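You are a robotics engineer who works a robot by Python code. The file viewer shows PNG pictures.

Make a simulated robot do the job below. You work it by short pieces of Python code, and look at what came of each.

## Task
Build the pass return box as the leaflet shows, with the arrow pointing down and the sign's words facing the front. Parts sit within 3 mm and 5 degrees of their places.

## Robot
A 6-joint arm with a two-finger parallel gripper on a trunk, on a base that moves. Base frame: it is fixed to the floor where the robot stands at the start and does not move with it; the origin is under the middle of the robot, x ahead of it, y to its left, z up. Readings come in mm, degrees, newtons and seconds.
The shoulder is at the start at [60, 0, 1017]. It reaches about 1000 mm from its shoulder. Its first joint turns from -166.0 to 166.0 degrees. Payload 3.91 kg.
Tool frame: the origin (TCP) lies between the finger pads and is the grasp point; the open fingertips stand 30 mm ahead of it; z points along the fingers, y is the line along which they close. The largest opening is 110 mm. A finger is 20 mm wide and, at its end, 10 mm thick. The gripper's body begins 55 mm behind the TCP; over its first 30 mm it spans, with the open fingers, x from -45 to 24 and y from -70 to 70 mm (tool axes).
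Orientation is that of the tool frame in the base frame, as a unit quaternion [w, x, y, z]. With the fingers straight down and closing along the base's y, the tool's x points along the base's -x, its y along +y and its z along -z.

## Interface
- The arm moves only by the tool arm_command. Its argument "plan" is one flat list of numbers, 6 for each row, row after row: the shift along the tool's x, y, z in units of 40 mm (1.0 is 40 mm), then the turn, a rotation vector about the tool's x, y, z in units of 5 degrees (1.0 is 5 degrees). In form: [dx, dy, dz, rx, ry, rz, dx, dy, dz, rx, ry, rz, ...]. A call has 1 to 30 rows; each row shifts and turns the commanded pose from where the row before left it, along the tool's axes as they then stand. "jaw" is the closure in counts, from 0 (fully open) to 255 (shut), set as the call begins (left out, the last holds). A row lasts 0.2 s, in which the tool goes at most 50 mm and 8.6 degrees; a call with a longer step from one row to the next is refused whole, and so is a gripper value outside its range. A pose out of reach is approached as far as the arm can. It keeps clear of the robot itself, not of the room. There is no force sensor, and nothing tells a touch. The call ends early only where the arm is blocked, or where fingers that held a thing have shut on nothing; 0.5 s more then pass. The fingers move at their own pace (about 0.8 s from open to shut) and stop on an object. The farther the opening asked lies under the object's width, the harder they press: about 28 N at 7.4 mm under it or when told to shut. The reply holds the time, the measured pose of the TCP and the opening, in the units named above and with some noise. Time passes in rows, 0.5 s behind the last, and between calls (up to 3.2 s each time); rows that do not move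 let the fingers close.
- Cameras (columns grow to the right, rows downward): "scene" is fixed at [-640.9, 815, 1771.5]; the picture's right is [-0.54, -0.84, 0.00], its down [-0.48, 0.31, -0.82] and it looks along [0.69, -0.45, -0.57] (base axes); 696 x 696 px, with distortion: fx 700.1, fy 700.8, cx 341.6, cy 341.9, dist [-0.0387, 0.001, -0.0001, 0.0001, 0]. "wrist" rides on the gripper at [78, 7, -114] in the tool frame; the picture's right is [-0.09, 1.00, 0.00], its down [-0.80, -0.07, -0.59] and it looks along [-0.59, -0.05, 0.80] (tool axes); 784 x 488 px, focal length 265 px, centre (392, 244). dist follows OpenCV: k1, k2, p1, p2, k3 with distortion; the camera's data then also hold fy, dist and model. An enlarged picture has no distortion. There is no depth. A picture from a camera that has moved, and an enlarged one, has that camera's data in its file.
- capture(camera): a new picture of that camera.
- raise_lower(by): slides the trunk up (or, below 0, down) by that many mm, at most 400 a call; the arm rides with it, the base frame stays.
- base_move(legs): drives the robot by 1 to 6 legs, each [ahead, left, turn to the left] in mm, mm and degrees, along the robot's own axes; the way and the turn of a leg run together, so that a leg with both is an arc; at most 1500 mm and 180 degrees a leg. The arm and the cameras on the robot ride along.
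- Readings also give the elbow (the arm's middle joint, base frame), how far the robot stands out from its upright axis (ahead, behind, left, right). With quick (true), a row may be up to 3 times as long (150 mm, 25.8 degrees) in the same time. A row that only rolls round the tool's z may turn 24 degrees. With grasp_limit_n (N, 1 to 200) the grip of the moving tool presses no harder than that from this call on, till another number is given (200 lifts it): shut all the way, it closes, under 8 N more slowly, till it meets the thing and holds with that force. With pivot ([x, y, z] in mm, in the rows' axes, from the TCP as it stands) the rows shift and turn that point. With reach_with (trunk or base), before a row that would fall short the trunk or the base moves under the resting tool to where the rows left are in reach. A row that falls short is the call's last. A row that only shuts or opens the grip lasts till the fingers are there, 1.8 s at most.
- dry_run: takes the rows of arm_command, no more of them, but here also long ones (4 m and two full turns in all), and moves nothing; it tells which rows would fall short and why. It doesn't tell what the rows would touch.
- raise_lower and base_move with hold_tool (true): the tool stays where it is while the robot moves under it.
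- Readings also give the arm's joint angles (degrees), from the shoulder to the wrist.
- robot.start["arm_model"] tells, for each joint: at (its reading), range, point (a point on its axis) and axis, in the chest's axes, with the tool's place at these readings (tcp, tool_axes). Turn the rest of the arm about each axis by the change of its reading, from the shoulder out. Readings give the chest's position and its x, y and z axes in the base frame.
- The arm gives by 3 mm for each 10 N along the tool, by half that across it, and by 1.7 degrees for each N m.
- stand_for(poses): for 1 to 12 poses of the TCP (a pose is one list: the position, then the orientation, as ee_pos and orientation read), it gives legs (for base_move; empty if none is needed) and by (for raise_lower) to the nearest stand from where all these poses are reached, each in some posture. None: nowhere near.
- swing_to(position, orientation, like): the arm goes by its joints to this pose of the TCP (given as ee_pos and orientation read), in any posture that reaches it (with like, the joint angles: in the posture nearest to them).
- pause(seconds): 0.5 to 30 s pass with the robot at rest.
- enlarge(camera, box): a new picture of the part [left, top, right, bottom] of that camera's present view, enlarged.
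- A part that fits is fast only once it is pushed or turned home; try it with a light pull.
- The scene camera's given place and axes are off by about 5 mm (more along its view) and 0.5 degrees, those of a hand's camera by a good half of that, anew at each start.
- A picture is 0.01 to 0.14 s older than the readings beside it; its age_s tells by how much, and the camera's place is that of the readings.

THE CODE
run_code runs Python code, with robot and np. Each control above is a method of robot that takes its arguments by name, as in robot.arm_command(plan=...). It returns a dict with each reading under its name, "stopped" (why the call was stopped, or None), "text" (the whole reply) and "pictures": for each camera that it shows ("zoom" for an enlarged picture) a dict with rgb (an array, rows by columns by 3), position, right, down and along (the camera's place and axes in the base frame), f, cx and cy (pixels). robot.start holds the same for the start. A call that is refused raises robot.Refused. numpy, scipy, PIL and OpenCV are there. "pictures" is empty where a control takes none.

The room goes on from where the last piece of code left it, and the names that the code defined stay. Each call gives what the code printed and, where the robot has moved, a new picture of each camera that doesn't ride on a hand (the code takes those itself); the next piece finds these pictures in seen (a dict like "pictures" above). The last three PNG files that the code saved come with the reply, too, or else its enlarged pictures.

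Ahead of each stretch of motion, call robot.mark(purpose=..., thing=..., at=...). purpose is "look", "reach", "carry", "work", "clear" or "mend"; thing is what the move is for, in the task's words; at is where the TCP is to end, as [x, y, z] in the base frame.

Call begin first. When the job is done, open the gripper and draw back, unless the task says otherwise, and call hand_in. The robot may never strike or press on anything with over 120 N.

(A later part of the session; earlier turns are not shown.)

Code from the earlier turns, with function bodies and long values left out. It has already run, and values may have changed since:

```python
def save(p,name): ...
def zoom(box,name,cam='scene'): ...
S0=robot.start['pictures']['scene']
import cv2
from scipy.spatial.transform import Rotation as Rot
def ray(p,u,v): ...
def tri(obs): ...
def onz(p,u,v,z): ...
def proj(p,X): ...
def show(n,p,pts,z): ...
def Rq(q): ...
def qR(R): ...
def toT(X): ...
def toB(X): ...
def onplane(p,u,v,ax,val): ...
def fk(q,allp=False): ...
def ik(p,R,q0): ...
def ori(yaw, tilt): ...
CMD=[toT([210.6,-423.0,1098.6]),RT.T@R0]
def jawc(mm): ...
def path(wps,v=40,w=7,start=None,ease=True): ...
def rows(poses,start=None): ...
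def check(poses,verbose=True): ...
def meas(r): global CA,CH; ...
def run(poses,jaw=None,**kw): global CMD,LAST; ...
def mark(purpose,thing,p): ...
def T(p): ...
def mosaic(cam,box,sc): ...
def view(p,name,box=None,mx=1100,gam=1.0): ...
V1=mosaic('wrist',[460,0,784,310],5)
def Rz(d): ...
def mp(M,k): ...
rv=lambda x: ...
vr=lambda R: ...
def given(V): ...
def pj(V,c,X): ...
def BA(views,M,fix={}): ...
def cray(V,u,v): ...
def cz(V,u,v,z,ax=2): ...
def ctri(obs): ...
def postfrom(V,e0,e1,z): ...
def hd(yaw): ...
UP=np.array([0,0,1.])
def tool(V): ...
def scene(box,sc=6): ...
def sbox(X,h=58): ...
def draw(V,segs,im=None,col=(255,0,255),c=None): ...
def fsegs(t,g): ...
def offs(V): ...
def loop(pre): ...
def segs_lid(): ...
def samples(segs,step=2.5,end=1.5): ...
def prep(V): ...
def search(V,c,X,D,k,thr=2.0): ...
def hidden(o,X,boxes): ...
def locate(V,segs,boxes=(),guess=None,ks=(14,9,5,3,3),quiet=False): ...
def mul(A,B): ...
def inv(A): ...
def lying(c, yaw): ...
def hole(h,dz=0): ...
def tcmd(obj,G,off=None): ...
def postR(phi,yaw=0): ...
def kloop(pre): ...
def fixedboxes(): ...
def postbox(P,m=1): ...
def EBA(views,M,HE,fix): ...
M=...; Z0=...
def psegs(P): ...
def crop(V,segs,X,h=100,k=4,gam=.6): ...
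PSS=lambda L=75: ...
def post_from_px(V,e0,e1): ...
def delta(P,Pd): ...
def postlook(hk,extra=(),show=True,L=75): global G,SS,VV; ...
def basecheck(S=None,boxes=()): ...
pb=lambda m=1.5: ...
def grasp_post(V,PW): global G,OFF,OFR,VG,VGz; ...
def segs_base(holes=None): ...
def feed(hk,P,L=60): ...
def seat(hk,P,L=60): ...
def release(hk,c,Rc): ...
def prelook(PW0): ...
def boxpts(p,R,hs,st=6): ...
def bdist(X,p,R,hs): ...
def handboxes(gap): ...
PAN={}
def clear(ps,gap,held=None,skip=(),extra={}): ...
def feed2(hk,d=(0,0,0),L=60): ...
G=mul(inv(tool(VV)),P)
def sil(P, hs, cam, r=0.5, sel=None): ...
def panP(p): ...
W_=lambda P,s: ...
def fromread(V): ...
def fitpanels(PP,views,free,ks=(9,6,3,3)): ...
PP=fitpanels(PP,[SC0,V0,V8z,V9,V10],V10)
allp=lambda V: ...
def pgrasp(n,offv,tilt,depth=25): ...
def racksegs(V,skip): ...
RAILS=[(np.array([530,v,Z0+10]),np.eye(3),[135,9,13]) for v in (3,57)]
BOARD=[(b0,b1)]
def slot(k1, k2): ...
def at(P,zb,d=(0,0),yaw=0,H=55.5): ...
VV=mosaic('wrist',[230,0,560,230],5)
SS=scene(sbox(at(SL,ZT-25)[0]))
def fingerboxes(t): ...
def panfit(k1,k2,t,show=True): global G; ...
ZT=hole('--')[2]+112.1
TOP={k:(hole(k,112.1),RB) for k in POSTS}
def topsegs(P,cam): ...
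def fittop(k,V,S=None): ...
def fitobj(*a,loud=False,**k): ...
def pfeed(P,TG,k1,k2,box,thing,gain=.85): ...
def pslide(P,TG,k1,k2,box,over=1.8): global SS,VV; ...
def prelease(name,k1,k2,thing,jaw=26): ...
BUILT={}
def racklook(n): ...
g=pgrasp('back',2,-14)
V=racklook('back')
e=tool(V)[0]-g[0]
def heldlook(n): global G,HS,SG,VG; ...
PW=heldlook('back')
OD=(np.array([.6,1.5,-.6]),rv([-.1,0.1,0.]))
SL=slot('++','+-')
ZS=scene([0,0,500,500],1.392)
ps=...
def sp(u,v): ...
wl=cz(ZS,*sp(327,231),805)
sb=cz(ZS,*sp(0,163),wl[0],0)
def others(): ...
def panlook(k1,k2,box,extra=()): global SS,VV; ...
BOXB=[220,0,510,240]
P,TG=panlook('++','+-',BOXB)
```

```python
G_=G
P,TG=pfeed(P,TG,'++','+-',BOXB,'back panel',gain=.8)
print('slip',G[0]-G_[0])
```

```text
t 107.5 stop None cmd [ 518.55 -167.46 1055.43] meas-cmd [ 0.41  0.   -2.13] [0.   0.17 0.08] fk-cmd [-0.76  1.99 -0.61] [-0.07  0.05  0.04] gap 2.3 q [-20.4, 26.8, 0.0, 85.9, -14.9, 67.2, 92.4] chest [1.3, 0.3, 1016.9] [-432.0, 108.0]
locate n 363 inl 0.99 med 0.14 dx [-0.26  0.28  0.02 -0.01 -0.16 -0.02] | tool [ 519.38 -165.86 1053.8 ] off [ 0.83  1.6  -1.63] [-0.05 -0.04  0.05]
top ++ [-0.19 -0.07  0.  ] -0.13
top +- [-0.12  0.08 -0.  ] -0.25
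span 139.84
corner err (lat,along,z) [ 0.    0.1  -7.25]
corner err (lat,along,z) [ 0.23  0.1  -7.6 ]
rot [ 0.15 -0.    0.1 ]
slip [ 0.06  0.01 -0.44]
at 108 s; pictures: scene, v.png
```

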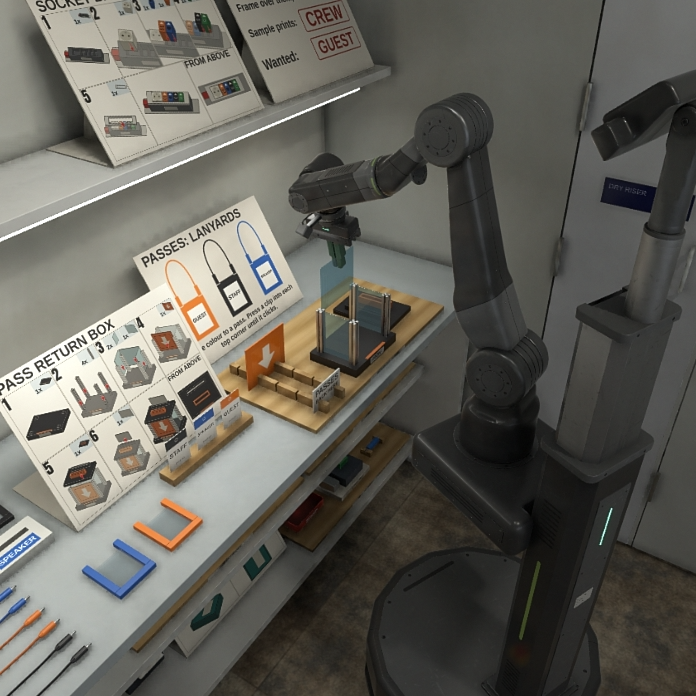

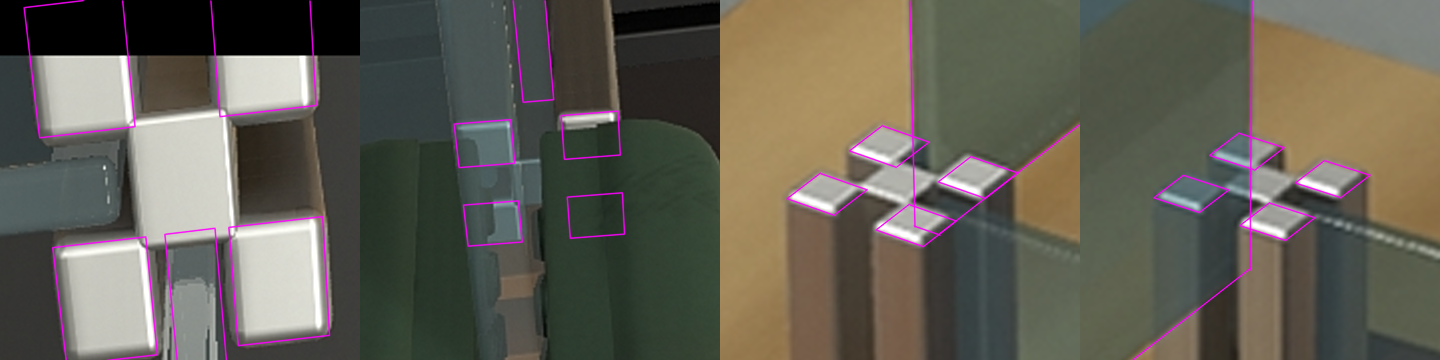

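```python
c,Rc=pslide(P,TG,'++','+-',[120,0,510,280],over=1.0)
```

```text
t 109.2 stop None cmd [ 518.48 -167.43  949.76] meas-cmd [1.63 2.09 0.04] [-0.04 -0.01 -0.06] fk-cmd [-0.52  1.8   0.64] [-0.13  0.04  0.03] gap 2.3 q [-20.3, 35.1, 0.0, 93.5, -17.6, 51.9, 97.5] chest [1.3, 0.4, 1017.0] [-432.0, 108.0]
locate n 296 inl 0.99 med 0.13 dx [-1.04  0.23 -0.13  0.01 -0.09  0.04] | tool [ 519.58 -165.47  950.  ] off [1.1  1.96 0.24] [-0.06 -0.12  0.03]
panel-slot [0.25 0.33 0.87] [ 0.14 -0.09  0.12]
at 109 s; pictures: scene, v.png
```

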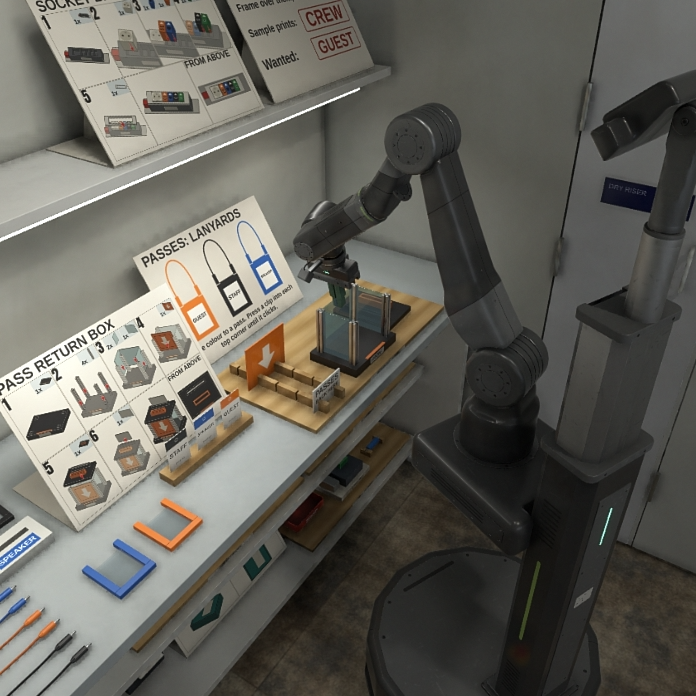

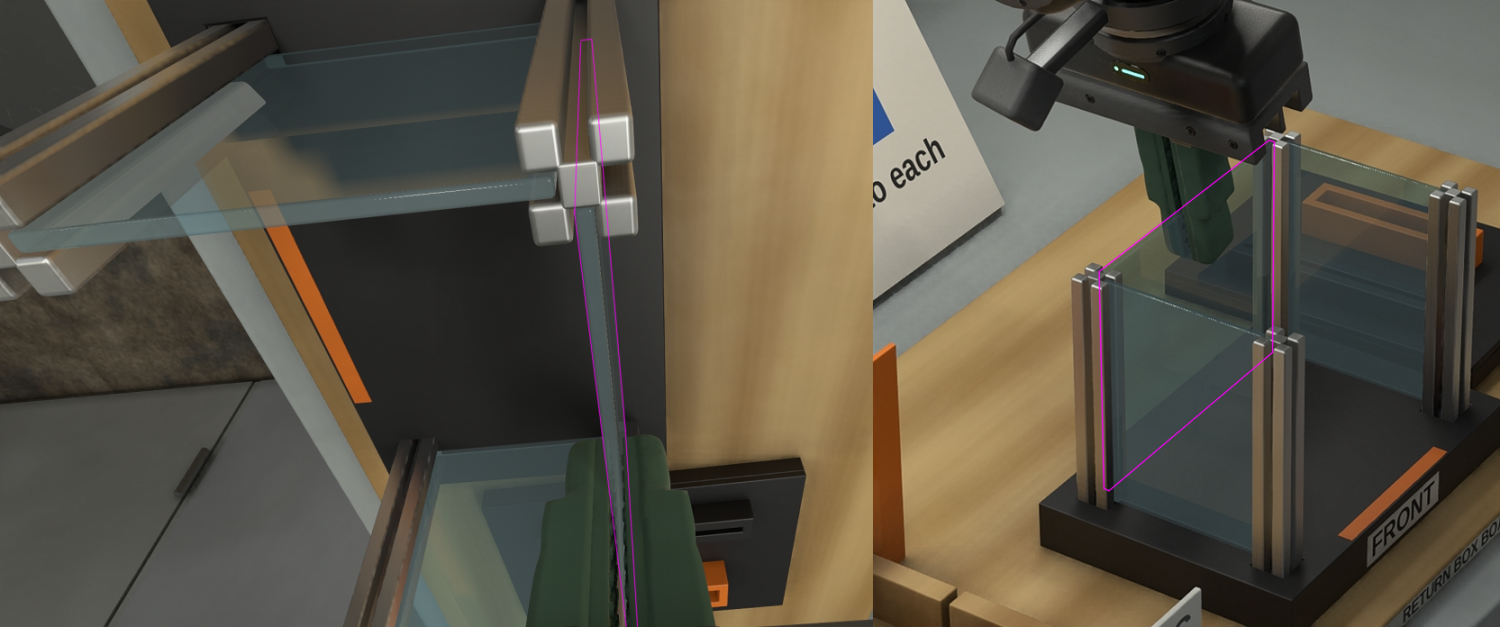

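```python
prelease('rear','++','+-','back panel')
OR=(np.array([1.3,1.8,-1.2]),rv([-.15,0,.05]))
g=pgrasp('front',3,-14);gc=(g[0]-OR[0],OR[1].T@g[1]);c=CMD[0].copy()
ps=path([(c+[0,5,34],CMD[1]),(c+[22,60,52],CMD[1]),(gc[0]+[-4,-32,60],gc[1]),(gc[0]+[0,-3,30],gc[1]),gc],v=40,w=8);check(ps,False);clear(ps,26,extra=BUILT)
mark('reach','front panel',g[0]);run(ps)
V=racklook('front');e=tool(V)[0]-g[0]
if abs(e[0])>.9: run([(CMD[0]-[e[0]*.7,0,0],CMD[1])])
run([tuple(CMD)],jaw=0)
PW=heldlook('front');OFF,OFR=offs(VG);del PAN['front']
OD=(np.array([.8,1.9,-.8]),rv([-.06,-0.05,0.05]));SL=slot('-+','--')
ps=[(CMD[0]+6*UP,CMD[1])];ps+=path([tcmd(at(PW,Z0+38),G),tcmd(at(PW,925,(-35,-15)),G),tcmd(at(PW,966,(-78,-65)),G),tcmd(at(SL,964,(12,18)),G,OD),tcmd(at(SL,ZT+6),G,OD)],v=38,w=8,start=ps[0])+[tcmd(at(SL,ZT+2.5),G,OD)];check(ps,False)
clear(ps[:-2],3,(G[0],G[1],HS),extra=BUILT)
```

```text
t 110.0 stop None cmd [ 518.48 -167.43  949.76] meas-cmd [ 2.18  0.86 -0.16] [0.   0.17 0.08] fk-cmd [0.25 1.   0.27] [-0.11 -0.03  0.05] gap 26.1 q [-20.2, 35.2, 0.0, 93.4, -17.6, 51.8, 97.4] chest [1.4, 0.4, 1016.9] [-432.0, 108.0]
9 every row is in reach
{'post++': (23.4, 'f2', 3), 'front': (10.6, 'f2', 7), 'left': (28.3, 'f2', 2), 'rear': (10.5, 'f1', 0)}
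t 112.2 stop None cmd [584.69  26.24 929.  ] meas-cmd [ 2.32  2.92 -1.8 ] [-0.3   0.24  0.28] fk-cmd [-0.02  2.03 -0.88] [-0.18  0.11  0.26] gap 26.1 q [-41.6, 43.9, 0.0, 81.4, -15.4, 60.1, 116.2] chest [0.2, 1.0, 1017.7] [-432.0, 108.0]
locate n 250 inl 0.96 med 0.11 dx [-1.27 -0.13  0.79 -0.01 -0.25 -0.07] | tool [586.74  29.54 927.47] off [ 2.05  3.3  -1.53] [-0.24 -0.04  0.17]
tool-goal [ 0.75  1.5  -0.33] [-0.09 -0.04  0.12]
t 113.0 stop None cmd [584.69  26.24 929.  ] meas-cmd [ 2.41  2.88 -1.6 ] [-0.3   0.24  0.28] fk-cmd [ 0.44  2.37 -0.96] [-0.16  0.24  0.25] gap 2.3 q [-41.6, 44.0, 0.0, 81.2, -15.3, 60.3, 116.1] chest [0.1, 0.9, 1017.6] [-432.0, 108.0]
locate n 113 inl 0.93 med 0.09 dx [-1.44 -0.21  1.38  0.05 -0.32 -0.1 ] | tool [586.73  29.51 928.21] off [ 2.04  3.28 -0.79] [-0.19 -0.05  0.14]
fit dx [ 0.56 -0.1  -0.01 -0.01  0.22  0.09] sd [0.07 0.07 0.09 0.05 0.05 0.07] [[-0.3, 0.0, 0.3, 0.1], [0.6, -0.4, 0.4, 0.4, 0.4]]
G [16.15 -0.22 58.76] normal in tool [ 0.07 57.3   0.26]
13 every row is in reach
{'post--': (14.5, 'held', 10), 'post-+': (14.0, 'held', 10), 'post++': (11.4, 'held', 5), 'right': (19.0, 'held', 10), 'left': (16.0, 'held', 10), 'rear': (21.8, 'held', 5)}
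at 113 s; pictures: scene, v.png, g.png
```

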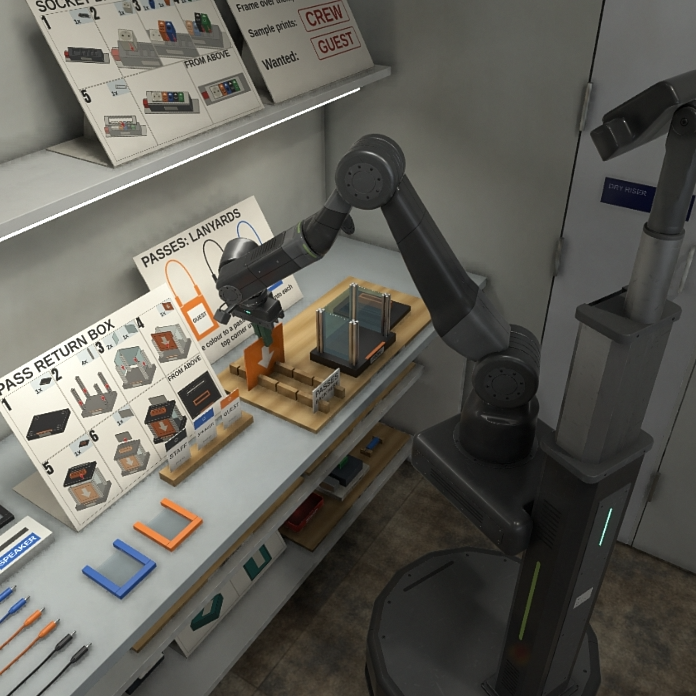

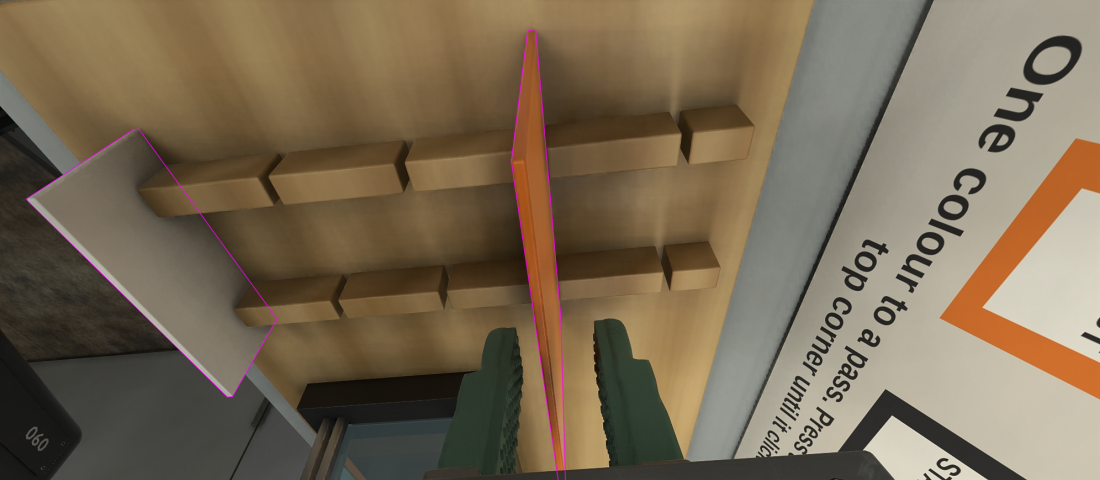

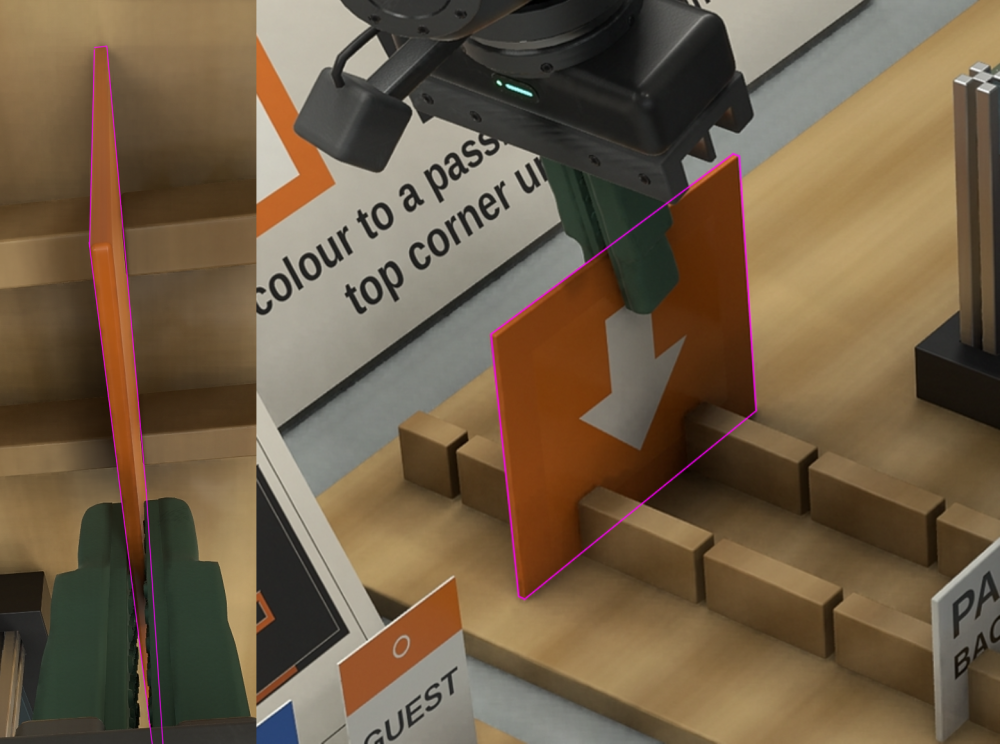

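```python
def flat(G):
    n=G[1][:,0];a=np.cross(n,[0,1,0]);return G[0]*[1,0,1],Rot.from_rotvec(a).as_matrix()@G[1]
G0=flat(G)
ps=[(CMD[0]+6*UP,CMD[1])];ps+=path([tcmd(at(PW,Z0+38),G),tcmd(at(PW,932,(-38,-8)),G),tcmd(at(PW,972,(-80,-58)),G),tcmd(at(SL,966,(12,18)),G0,OD),tcmd(at(SL,ZT+6),G0,OD)],v=38,w=8,start=ps[0])+[tcmd(at(SL,ZT+2.5),G0,OD)];check(ps,False)
clear(ps[:-2],3,(G[0],G[1],HS),extra=BUILT)
mark('carry','front panel',ps[-1][0]-115*UP);run(ps);G=G0
BOXF=[290,0,580,240]
P,TG=panlook('-+','--',BOXF);view(draw(VV,segs_base()+segs_lid()),'w.png',mx=800)
```

```text
13 every row is in reach
{'post--': (15.5, 'held', 10), 'post-+': (15.2, 'held', 10), 'post++': (21.3, 'held', 5), 'right': (19.9, 'held', 10), 'left': (17.1, 'held', 10), 'rear': (31.1, 'held', 6)}
t 116.5 stop None cmd [ 428.66 -166.14 1066.34] meas-cmd [ 0.62  3.04 -0.74] [ 0.04 -0.01 -0.3 ] fk-cmd [-0.11  2.89 -0.48] [-0.02 -0.01 -0.2 ] gap 2.2 q [-20.0, 15.5, 0.0, 99.2, -15.4, 65.3, 93.1] chest [0.8, 0.2, 1017.1] [-432.0, 108.0]
locate n 348 inl 0.99 med 0.12 dx [-0.76 -0.37 -0.41 -0.06 -0.06  0.06] | tool [ 429.54 -163.36 1065.27] off [ 0.88  2.78 -1.07] [-0.07 -0.1  -0.21]
top -+ [-0.02 -0.16  0.  ] 0.44
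top -- [-0.41  0.08  0.  ] -0.28
span 139.76
corner err (lat,along,z) [0.35 0.82 1.81]
corner err (lat,along,z) [0.15 0.82 1.86]
rot [-0.02 -0.03 -0.08]
at 117 s; pictures: scene, v.png, w.png
```

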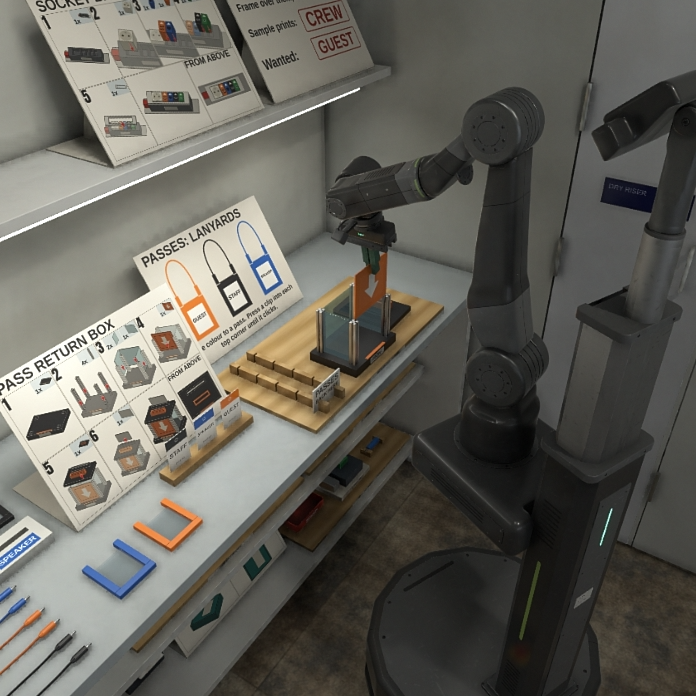

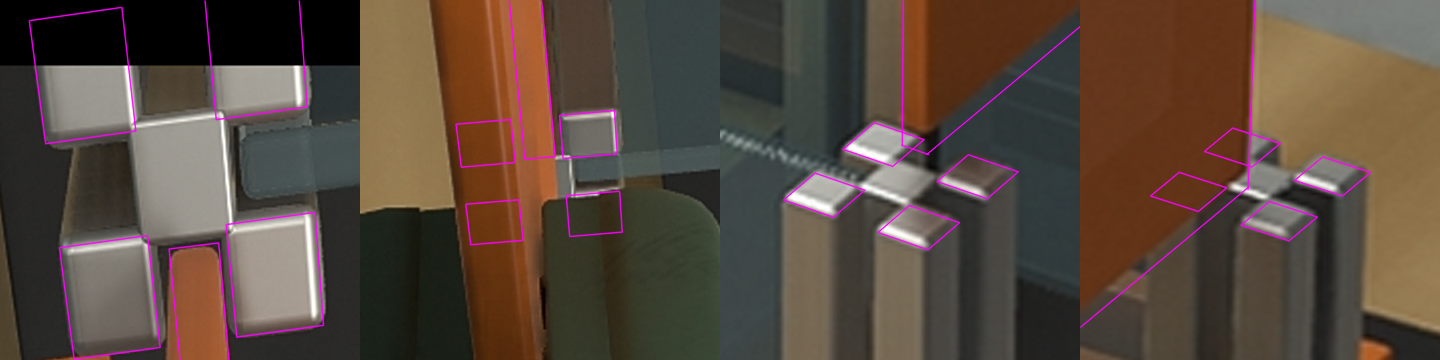

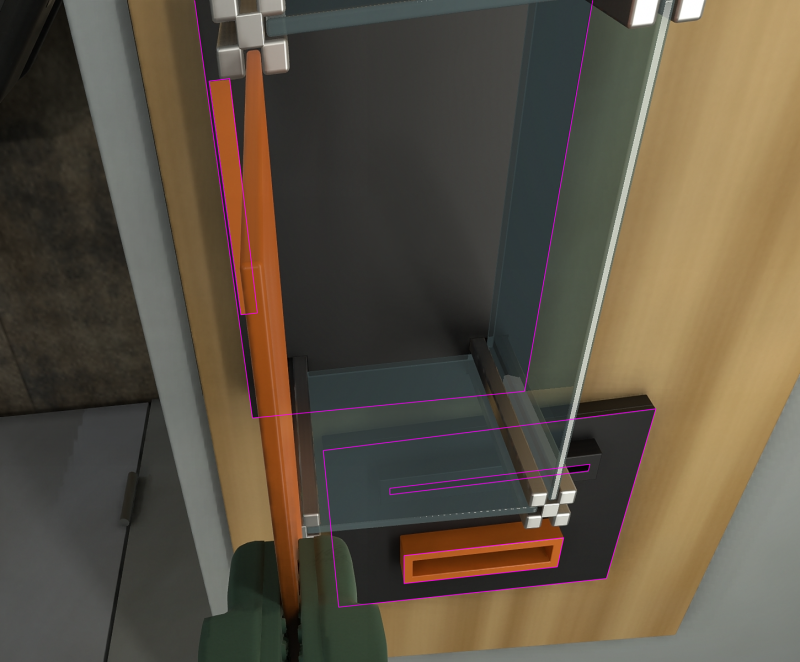

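```python
print(SS['age_s'],VV['age_s'])
S_old=SS;G=G0
P,TG=panlook('-+','--',BOXF);print(SS['age_s'],VV['age_s'])
s=W_(P,sil(P,HS,SS['c'][0])[0])+fsegs(tool(VV),2.2)
view(np.hstack([draw(S_old,s),draw(SS,s)]),'w.png',mx=1400)
```

```text
0.058 0.051
locate n 348 inl 0.99 med 0.12 dx [-0.77 -0.37 -0.41 -0.06 -0.06  0.06] | tool [ 429.54 -163.37 1065.27] off [ 0.88  2.78 -1.07] [-0.07 -0.1  -0.21]
top -+ [ 0.01 -0.16  0.  ] 0.52
top -- [-0.43  0.09  0.  ] -0.48
span 139.74
corner err (lat,along,z) [0.32 0.81 1.83]
corner err (lat,along,z) [0.15 0.81 1.88]
rot [-0.02 -0.03 -0.07]
0.058 0.051
at 117 s; pictures: v.png, w.png
```

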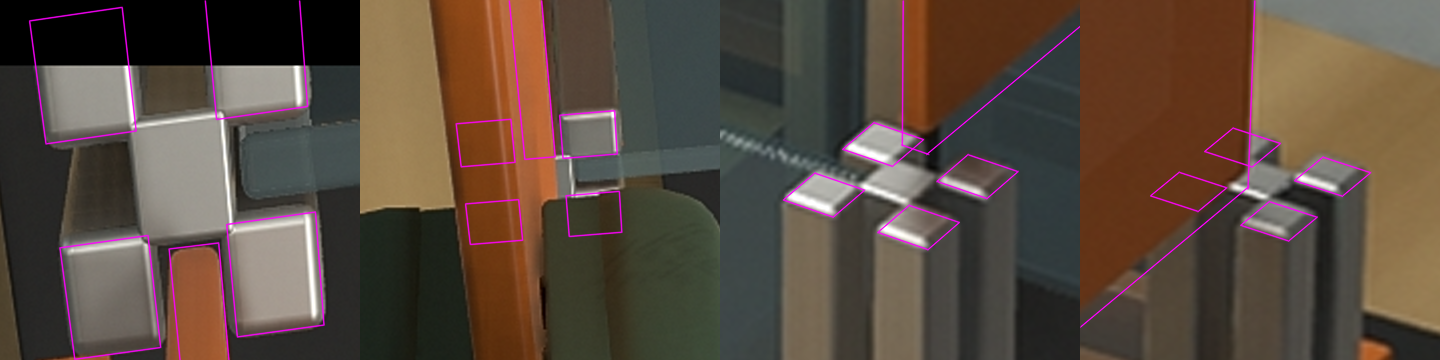

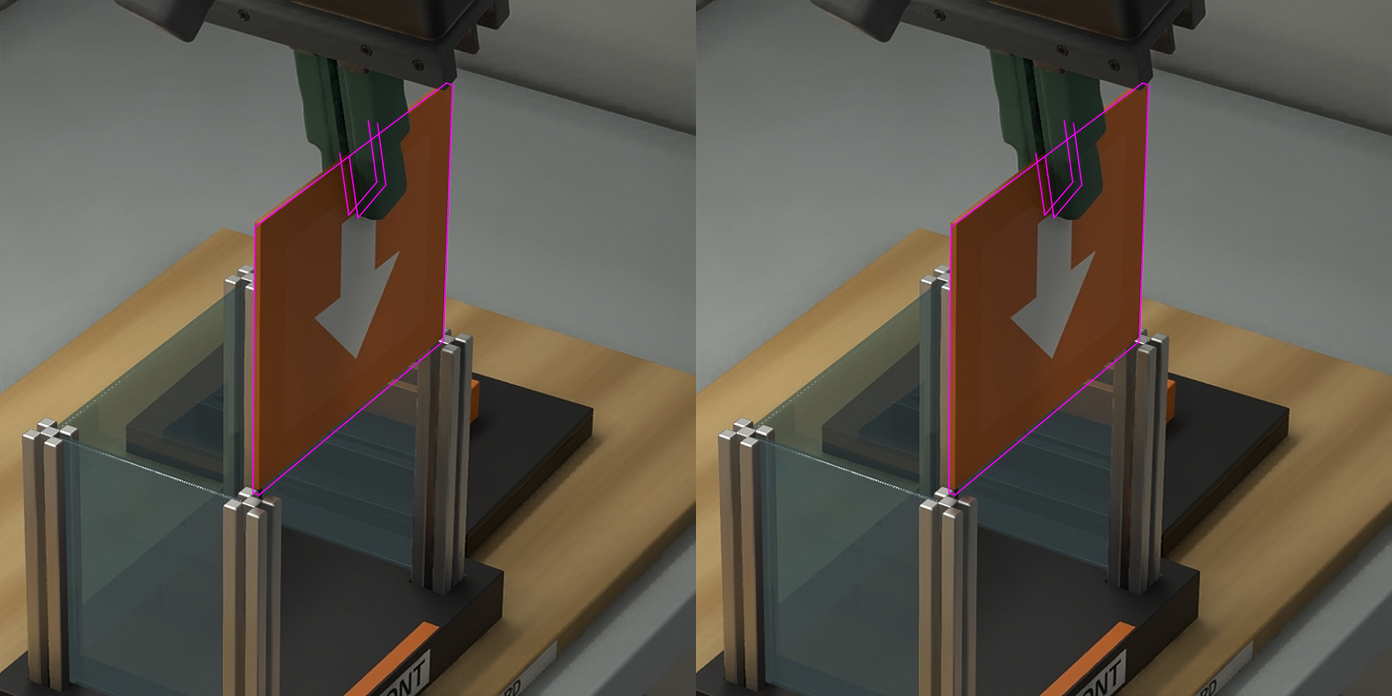

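```python
t=tool(VV);sw=sil(P,HS,VV['c'][0])[0];ss=sil(P,HS,SS['c'][0])[0]
P2=fitobj((P[0]+1.8*UP,P[1]),[(VV,sw),(SS,ss)],sig=(.5,.5,1.5,.3,.3,.3),ks=(9,6,4),about=(0,0,45),boxes=pb(1)+fingerboxes(t),loud=True);print(sil(P,HS,SS['c'][0])[1])
G=mul(inv(t),P2);P,TG=panfit('-+','--',t)
e=[((-1.5,66.1,55.4),(1.5,66.1,55.4))]
view(np.hstack([crop(VV,W_(P,e+sw),P[0]+P[1]@[0,66,55],60,4,1)['rgb'],crop(SS,W_(P,ss),P[0]+P[1]@[0,56,50],40,6,1)['rgb'],crop(SS,W_(P,ss),P[0]+P[1]@[0,56,-50],40,6,1)['rgb']]),'w.png',mx=1440)
```

```text
fit dx [ 0.1   0.11 -0.02  0.13  0.04  0.  ] sd [0.06 0.22 0.18 0.13 0.04 0.06] [[0.1, -0.0, -0.3, -0.0], [0.2, -0.0, -0.5, -0.6, -0.2]]
[(0, 1, -1), (0, -1, 1), (1, 1, 1), (1, -1, -1), (2, 1, 1), (2, -1, -1)]
top -+ [ 0.01 -0.16  0.  ] 0.53
top -- [-0.43  0.1   0.  ] -0.54
span 139.74
corner err (lat,along,z) [0.34 1.15 3.76]
corner err (lat,along,z) [0.18 1.15 3.5 ]
rot [ 0.11  0.02 -0.07]
at 117 s; pictures: v.png, w.png
```

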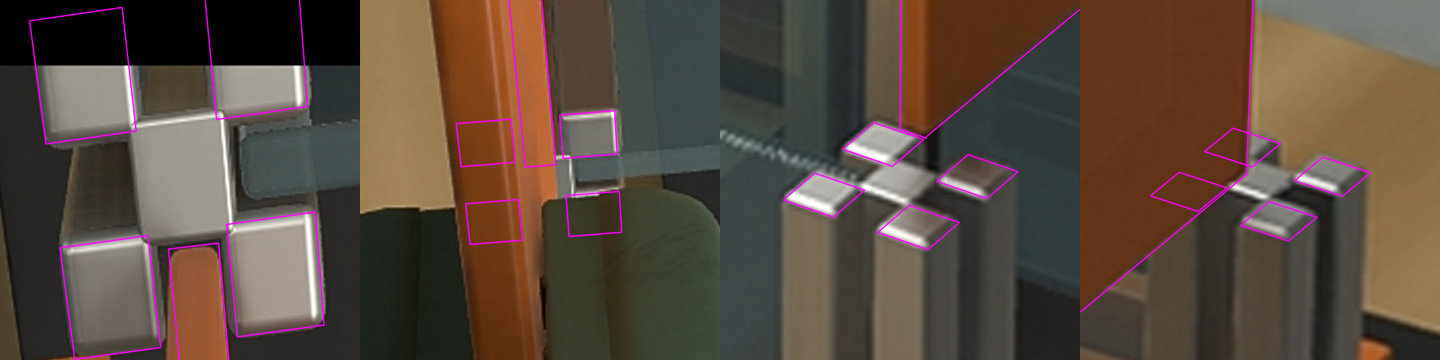

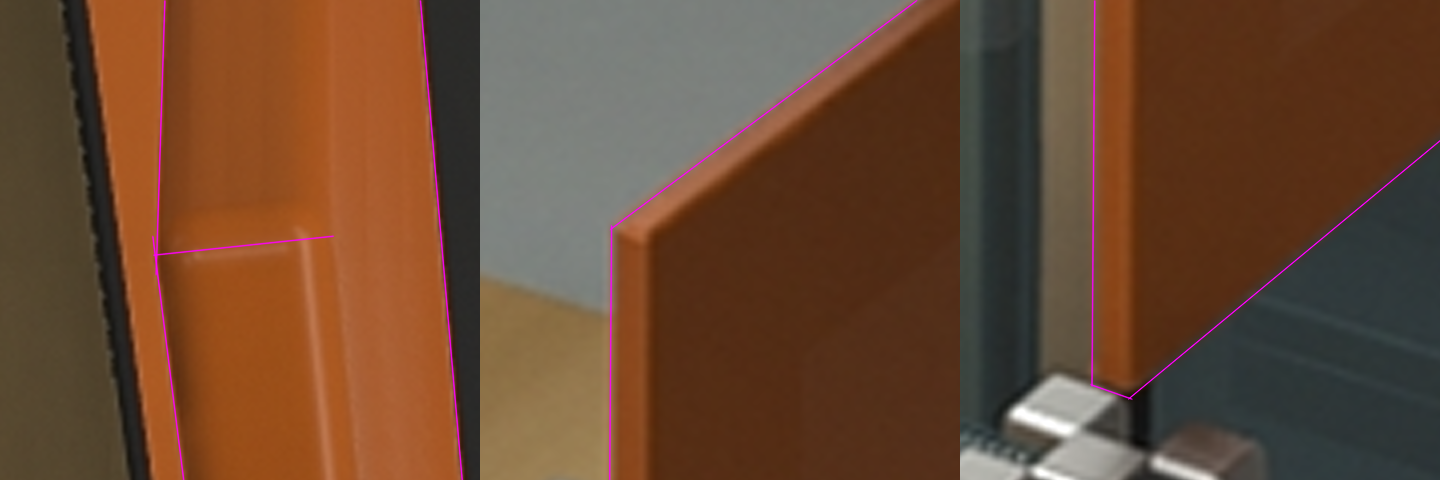

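```python
run([(CMD[0]+[-.2,-.7,-2.3],CMD[1])])
P,TG=panlook('-+','--',BOXF)
```

```text
t 117.1 stop None cmd [ 428.46 -166.84 1064.04] meas-cmd [ 0.14  2.95 -0.44] [ 0.04 -0.01 -0.3 ] fk-cmd [ 0.18  2.8  -0.46] [-0.07  0.01 -0.16] gap 2.2 q [-19.9, 15.7, 0.0, 99.4, -15.5, 64.9, 93.1] chest [0.8, 0.1, 1017.1] [-432.0, 108.0]
locate n 347 inl 0.99 med 0.11 dx [-0.22 -0.26 -0.36 -0.06 -0.05  0.08] | tool [ 429.69 -163.87 1062.85] off [ 1.24  2.97 -1.19] [-0.06 -0.11 -0.21]
top -+ [-0.01 -0.15  0.  ] 0.57
top -- [-0.26  0.16  0.  ] -0.6
span 139.68
corner err (lat,along,z) [0.5  0.44 1.41]
corner err (lat,along,z) [0.19 0.44 1.22]
rot [ 0.08  0.02 -0.13]
at 117 s; pictures: scene, v.png
```

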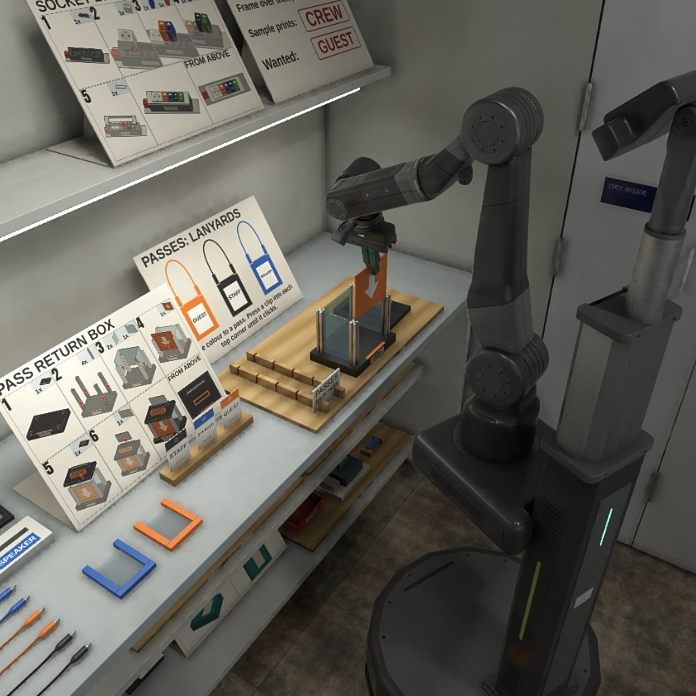

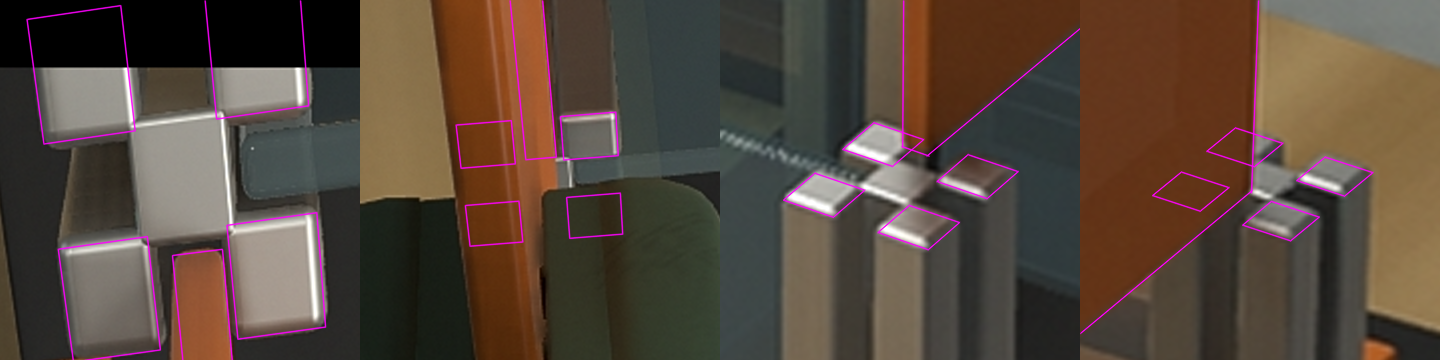

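```python
G_=G
P,TG=pfeed(P,TG,'-+','--',BOXF,'front panel',gain=.85)
print('slip',G[0]-G_[0])
```

```text
t 118.2 stop None cmd [ 428.14 -167.15 1055.73] meas-cmd [ 1.32  3.74 -1.23] [-0.03  0.09 -0.32] fk-cmd [-0.53  2.57 -1.33] [-0.06  0.06 -0.2 ] gap 2.2 q [-19.8, 16.3, 0.0, 100.4, -15.7, 63.4, 93.5] chest [0.9, 0.2, 1017.1] [-432.0, 108.0]
locate n 332 inl 1.0 med 0.11 dx [-0.86 -0.49 -0.24 -0.04 -0.08  0.03] | tool [ 429.16 -164.23 1054.11] off [ 1.02  2.92 -1.61] [-0.09 -0.04 -0.23]
top -+ [ 0.07 -0.16  0.  ] 0.39
top -- [-0.58  0.07  0.  ] -0.15
span 139.77
corner err (lat,along,z) [-0.18  0.21 -6.89]
corner err (lat,along,z) [-0.08  0.21 -7.14]
rot [0.11 0.08 0.04]
slip [-0.01  0.03 -0.42]
at 118 s; pictures: scene, v.png
```

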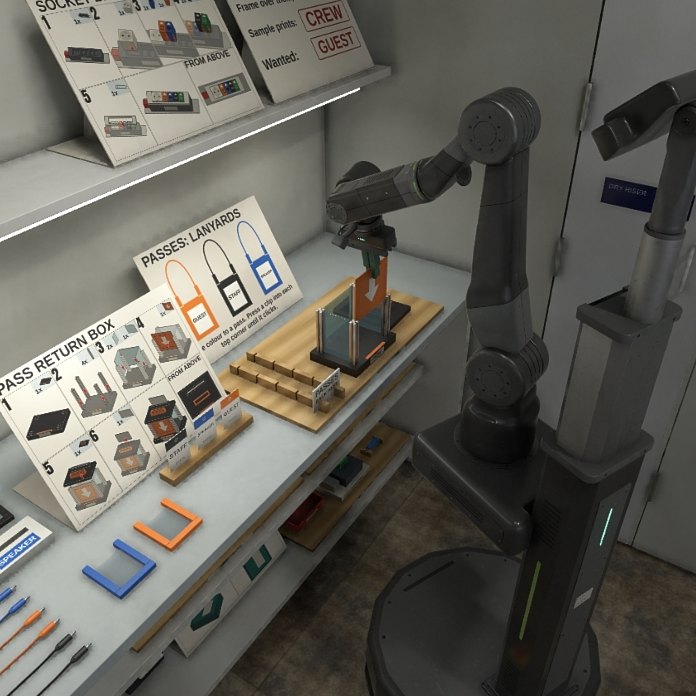

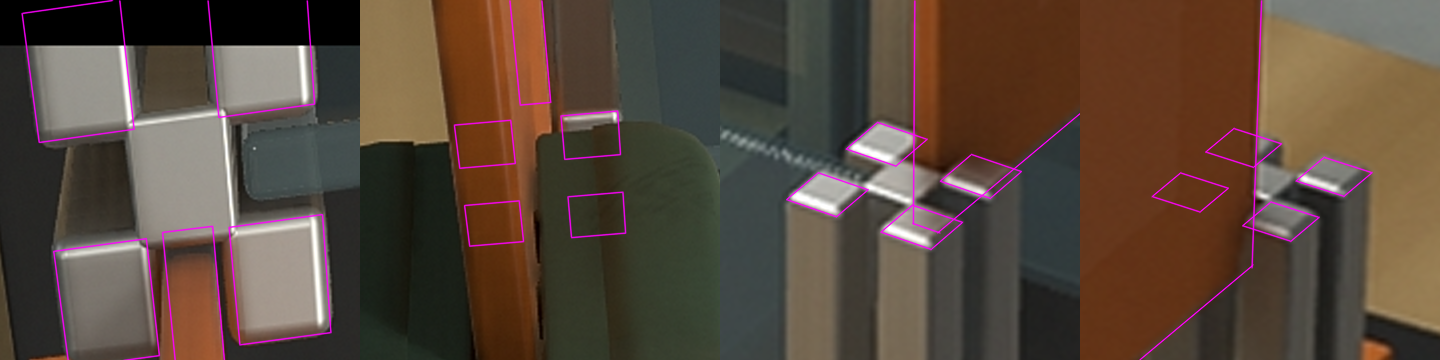

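```python
c,Rc=pslide(P,TG,'-+','--',[270,0,660,280],over=1.0)
a=crop(V1,[],cz(V1,490,1280,Z0),70,4,.4)['rgb'];view(a,'w.png',mx=400)
LP=(np.array([M['lU'],M['lV'],Z0]),Rz(M['lyaw']));print([(cz(V1,*q,Z0)-LP[0])@LP[1] for q in ((485,1275),(510,1295))])
```

```text
t 119.8 stop None cmd [ 428.17 -167.21  949.65] meas-cmd [1.31 3.36 0.05] [ 0.03  0.01 -0.21] fk-cmd [-0.36  1.91  1.33] [-0.13 -0.12 -0.15] gap 2.2 q [-19.5, 26.3, 0.0, 108.9, -19.9, 45.5, 100.2] chest [1.0, 0.3, 1017.2] [-432.0, 108.0]
locate n 293 inl 1.0 med 0.17 dx [-0.72 -0.74 -0.07 -0.04 -0.03  0.01] | tool [ 428.98 -164.82  950.13] off [0.81 2.39 0.48] [-0.06 -0.16 -0.17]
panel-slot [-0.33 -0.5   1.1 ] [ 0.13 -0.04 -0.19]
[array([ 33.9 , -13.43,   0.  ]), array([ 44.04, -13.04,   0.  ])]
at 120 s; pictures: scene, v.png, w.png
```

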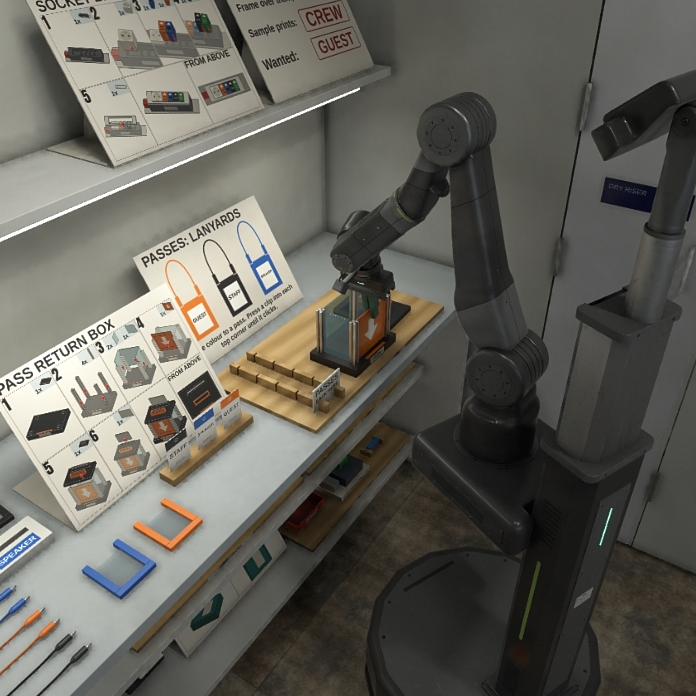

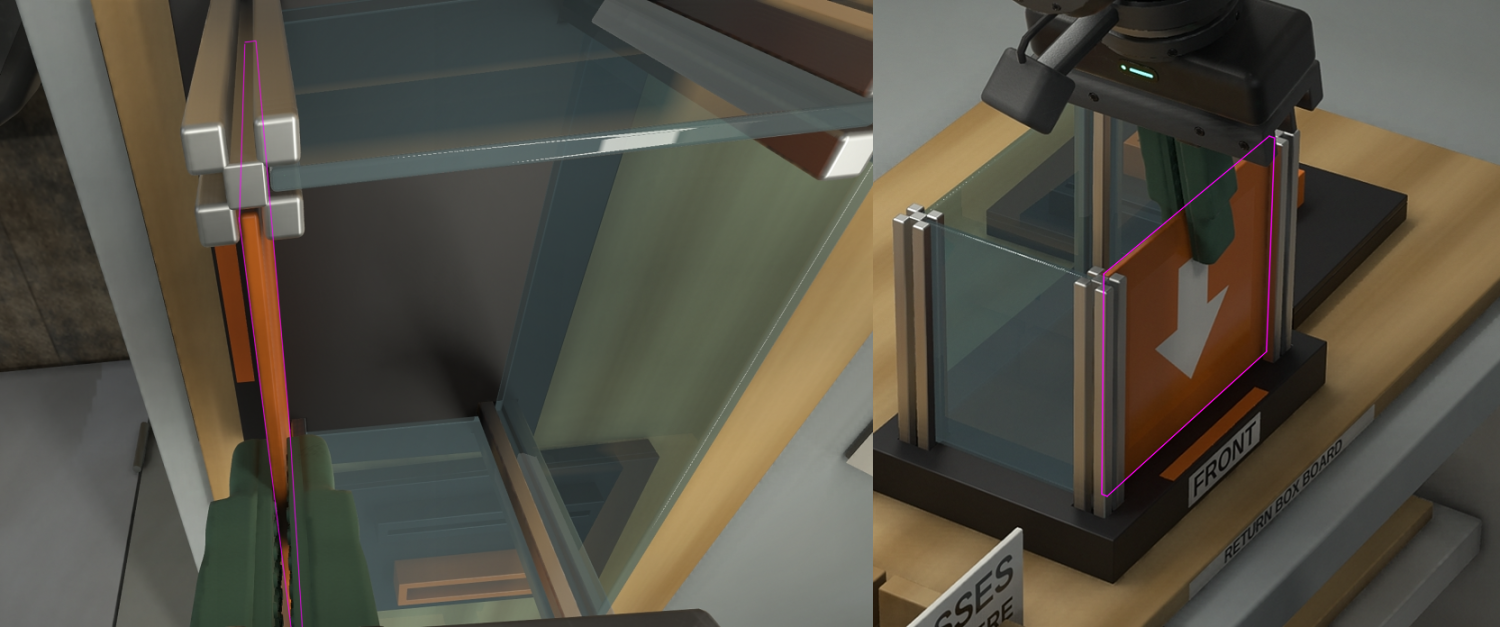

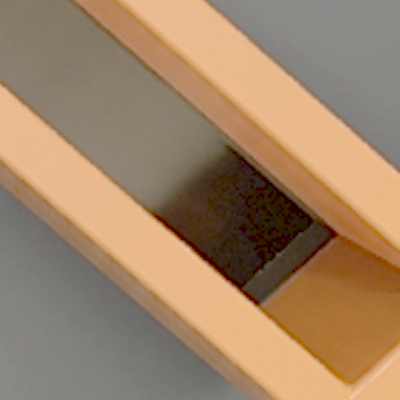

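```python
prelease('frontp','-+','--','front panel',jaw=42)
OR=(np.array([1.0,2.0,-.5]),rv([-.08,.1,0]))
g=(LP[0]+LP[1]@[-22,M['cb'],M['lH']+32.5],ori(180+M['lyaw'],0));gc=(g[0]-OR[0],OR[1].T@g[1]);c=CMD[0].copy()
ps=path([(c+[0,0,36],CMD[1]),(c+[14,-45,52],ori(112,-10)),(gc[0]+[-18,42,128],ori(160,-3)),(gc[0]+[0,0,42],gc[1]),gc],v=42,w=8);check(ps,False);clear(ps,42,extra=BUILT)
mark('reach','lid',g[0]);run(ps)
VL=mosaic('wrist',[200,0,784,290],3);t=locate(VL,segs_base()+segs_lid(),fixedboxes()+pb()+others());print(t[0]-g[0],vr(t[1]@g[1].T));view(draw(VL,segs_base()+segs_lid()),'v.png')
SS=scene(sbox([M['bU'],M['bV'],900]));view(draw(SS,sum([W_(TOP[k],topsegs(TOP[k],0)) for k in TOP],[])),'s.png')
```

```text
t 120.6 stop None cmd [ 428.17 -167.21  949.65] meas-cmd [-0.02  3.08 -0.55] [ 0.03  0.01 -0.21] fk-cmd [-0.61  1.52 -0.47] [-0.06 -0.14 -0.27] gap 42.2 q [-19.4, 26.5, 0.0, 109.0, -19.9, 45.2, 100.3] chest [1.0, 0.2, 1017.1] [-432.0, 108.0]
16 every row is in reach
{'post+-': (25.6, 'f1', 7), 'post--': (22.6, 'f2', 5), 'lid': (3.0, 'f2', 15), 'collar': (8.1, 'f1', 15), 'holder': (12.1, 'f1', 15), 'right': (20.8, 'f1', 7), 'rear': (35.7, 'f1', 6), 'frontp': (18.2, 'f1', 0)}
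t 124.3 stop None cmd [ 504.51 -354.22  858.42] meas-cmd [ 2.53  2.15 -0.32] [0.03 0.08 0.15] fk-cmd [ 0.34  3.33 -0.86] [-0.08  0.11  0.09] gap 42.2 q [5.2, 51.0, 0.0, 77.7, 0.0, 51.3, -30.9] chest [0.8, -0.1, 1016.9] [-432.0, 108.0]
locate n 237 inl 1.0 med 0.12 dx [ 0.17 -0.19 -1.43  0.22 -0.12 -0.  ] | tool [ 507.4  -351.66  856.59] off [ 2.9   2.56 -1.84] [ 0.25 -0.01  0.15]
[ 1.9   0.56 -1.34] [ 0.33 -0.11  0.15]
at 124 s; pictures: scene, v.png, s.png
```

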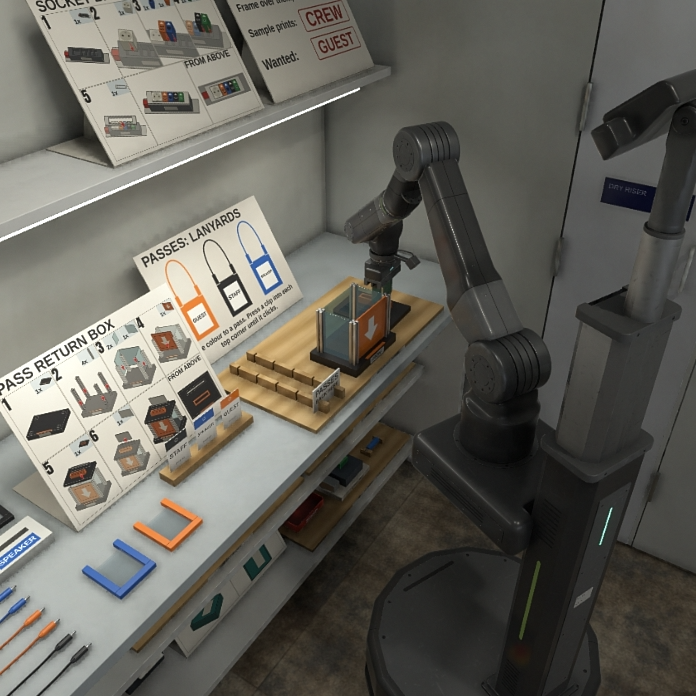

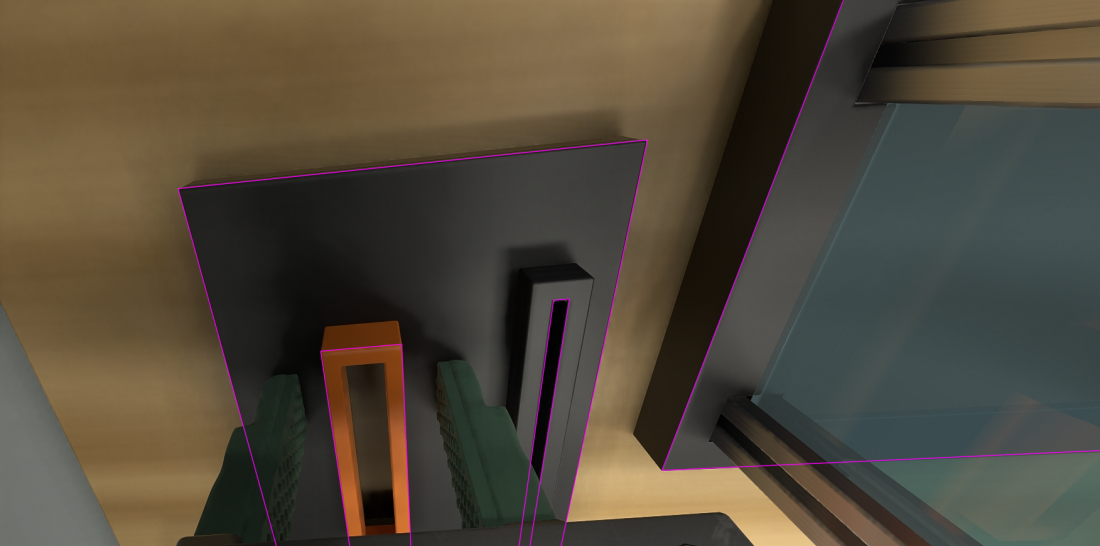

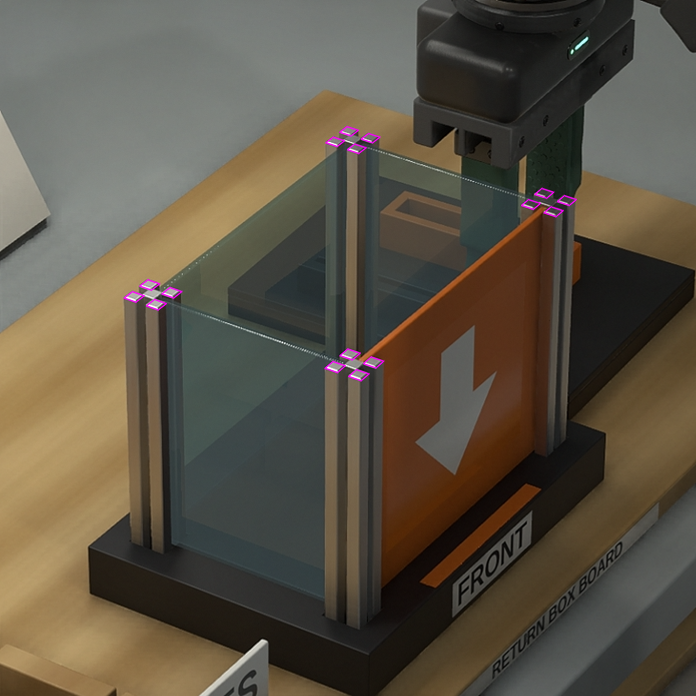

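```python
run([tuple(CMD)],jaw=0)
VL=mosaic('wrist',[200,0,784,290],3);t=locate(VL,segs_lid(),fixedboxes()+pb()+others());OFF,OFR=offs(VL)
G=mul(inv(t),LP);print(G[0],vr(G[1]))
loc=lambda P,s:[((a-P[0])@P[1],(b-P[0])@P[1]) for a,b in s]
LIDS=loc(LP,segs_lid());LB=[mul(inv(LP),b[:2])+(np.array(b[2]),) for b in fixedboxes()[1:]]
cen=np.mean([TOP[k][0] for k in TOP],0);print(cen,M['bU'],M['bV'])
LT=(np.array([cen[0],cen[1],ZT]),Rz(M['byaw']-90))
lat=lambda P,z,d=(0,0),yaw=0:at(P,z,d,yaw,0)
OD=(np.array([1.0,2.4,-1.0]),rv([-.1,0,0]))
ps=[(CMD[0]+6*UP,CMD[1])];ps+=path([tcmd(lat(LP,860,(0,-6),-4),G),tcmd(lat(LP,948,(-10,-8),-28),G),tcmd(lat(LP,972,(-26,60),-55),G),tcmd(lat(LT,968,(4,-22),5),G,OD),tcmd(lat(LT,ZT+8),G,OD)],v=36,w=7.5,start=ps[0])+[tcmd(lat(LT,ZT+4),G,OD)];check(ps,False)
clear(ps[:-2],22,mul(G,LB[0][:2])+(LB[0][2],),extra=BUILT,skip=['lid','collar','holder']);view(draw(VL,segs_base()+segs_lid()),'v.png',mx=700)
```

```text
t 125.3 stop None cmd [ 504.51 -354.22  858.42] meas-cmd [2.63 1.89 0.08] [-0.06  0.21  0.15] fk-cmd [1.45 2.7  0.01] [-0.12  0.02  0.09] gap 21.6 q [5.2, 51.0, 0.0, 77.5, 0.0, 51.4, -30.9] chest [0.5, 0.1, 1017.0] [-432.0, 108.0]
locate n 208 inl 0.97 med 0.15 dx [-0.32 -0.63 -1.44  0.26 -0.19  0.03] | tool [ 507.1  -352.25  857.05] off [ 2.59  1.97 -1.38] [0.24 0.01 0.18]
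[-20.38  14.93  45.36] [   0.27 -179.9    -0.5 ]
[ 474.26 -163.13  946.62] 474.46841664135934 -163.11331499713035
17 every row is in reach
{'post+-': (15.9, 'held', 14), 'post--': (15.9, 'held', 14), 'post-+': (16.1, 'held', 14), 'post++': (16.1, 'held', 14), 'base': (27.3, 'held', 0), 'right': (17.1, 'held', 6), 'left': (18.1, 'held', 14), 'rear': (17.9, 'held', 14), 'frontp': (17.9, 'held', 14)}
at 125 s; pictures: scene, v.png
```

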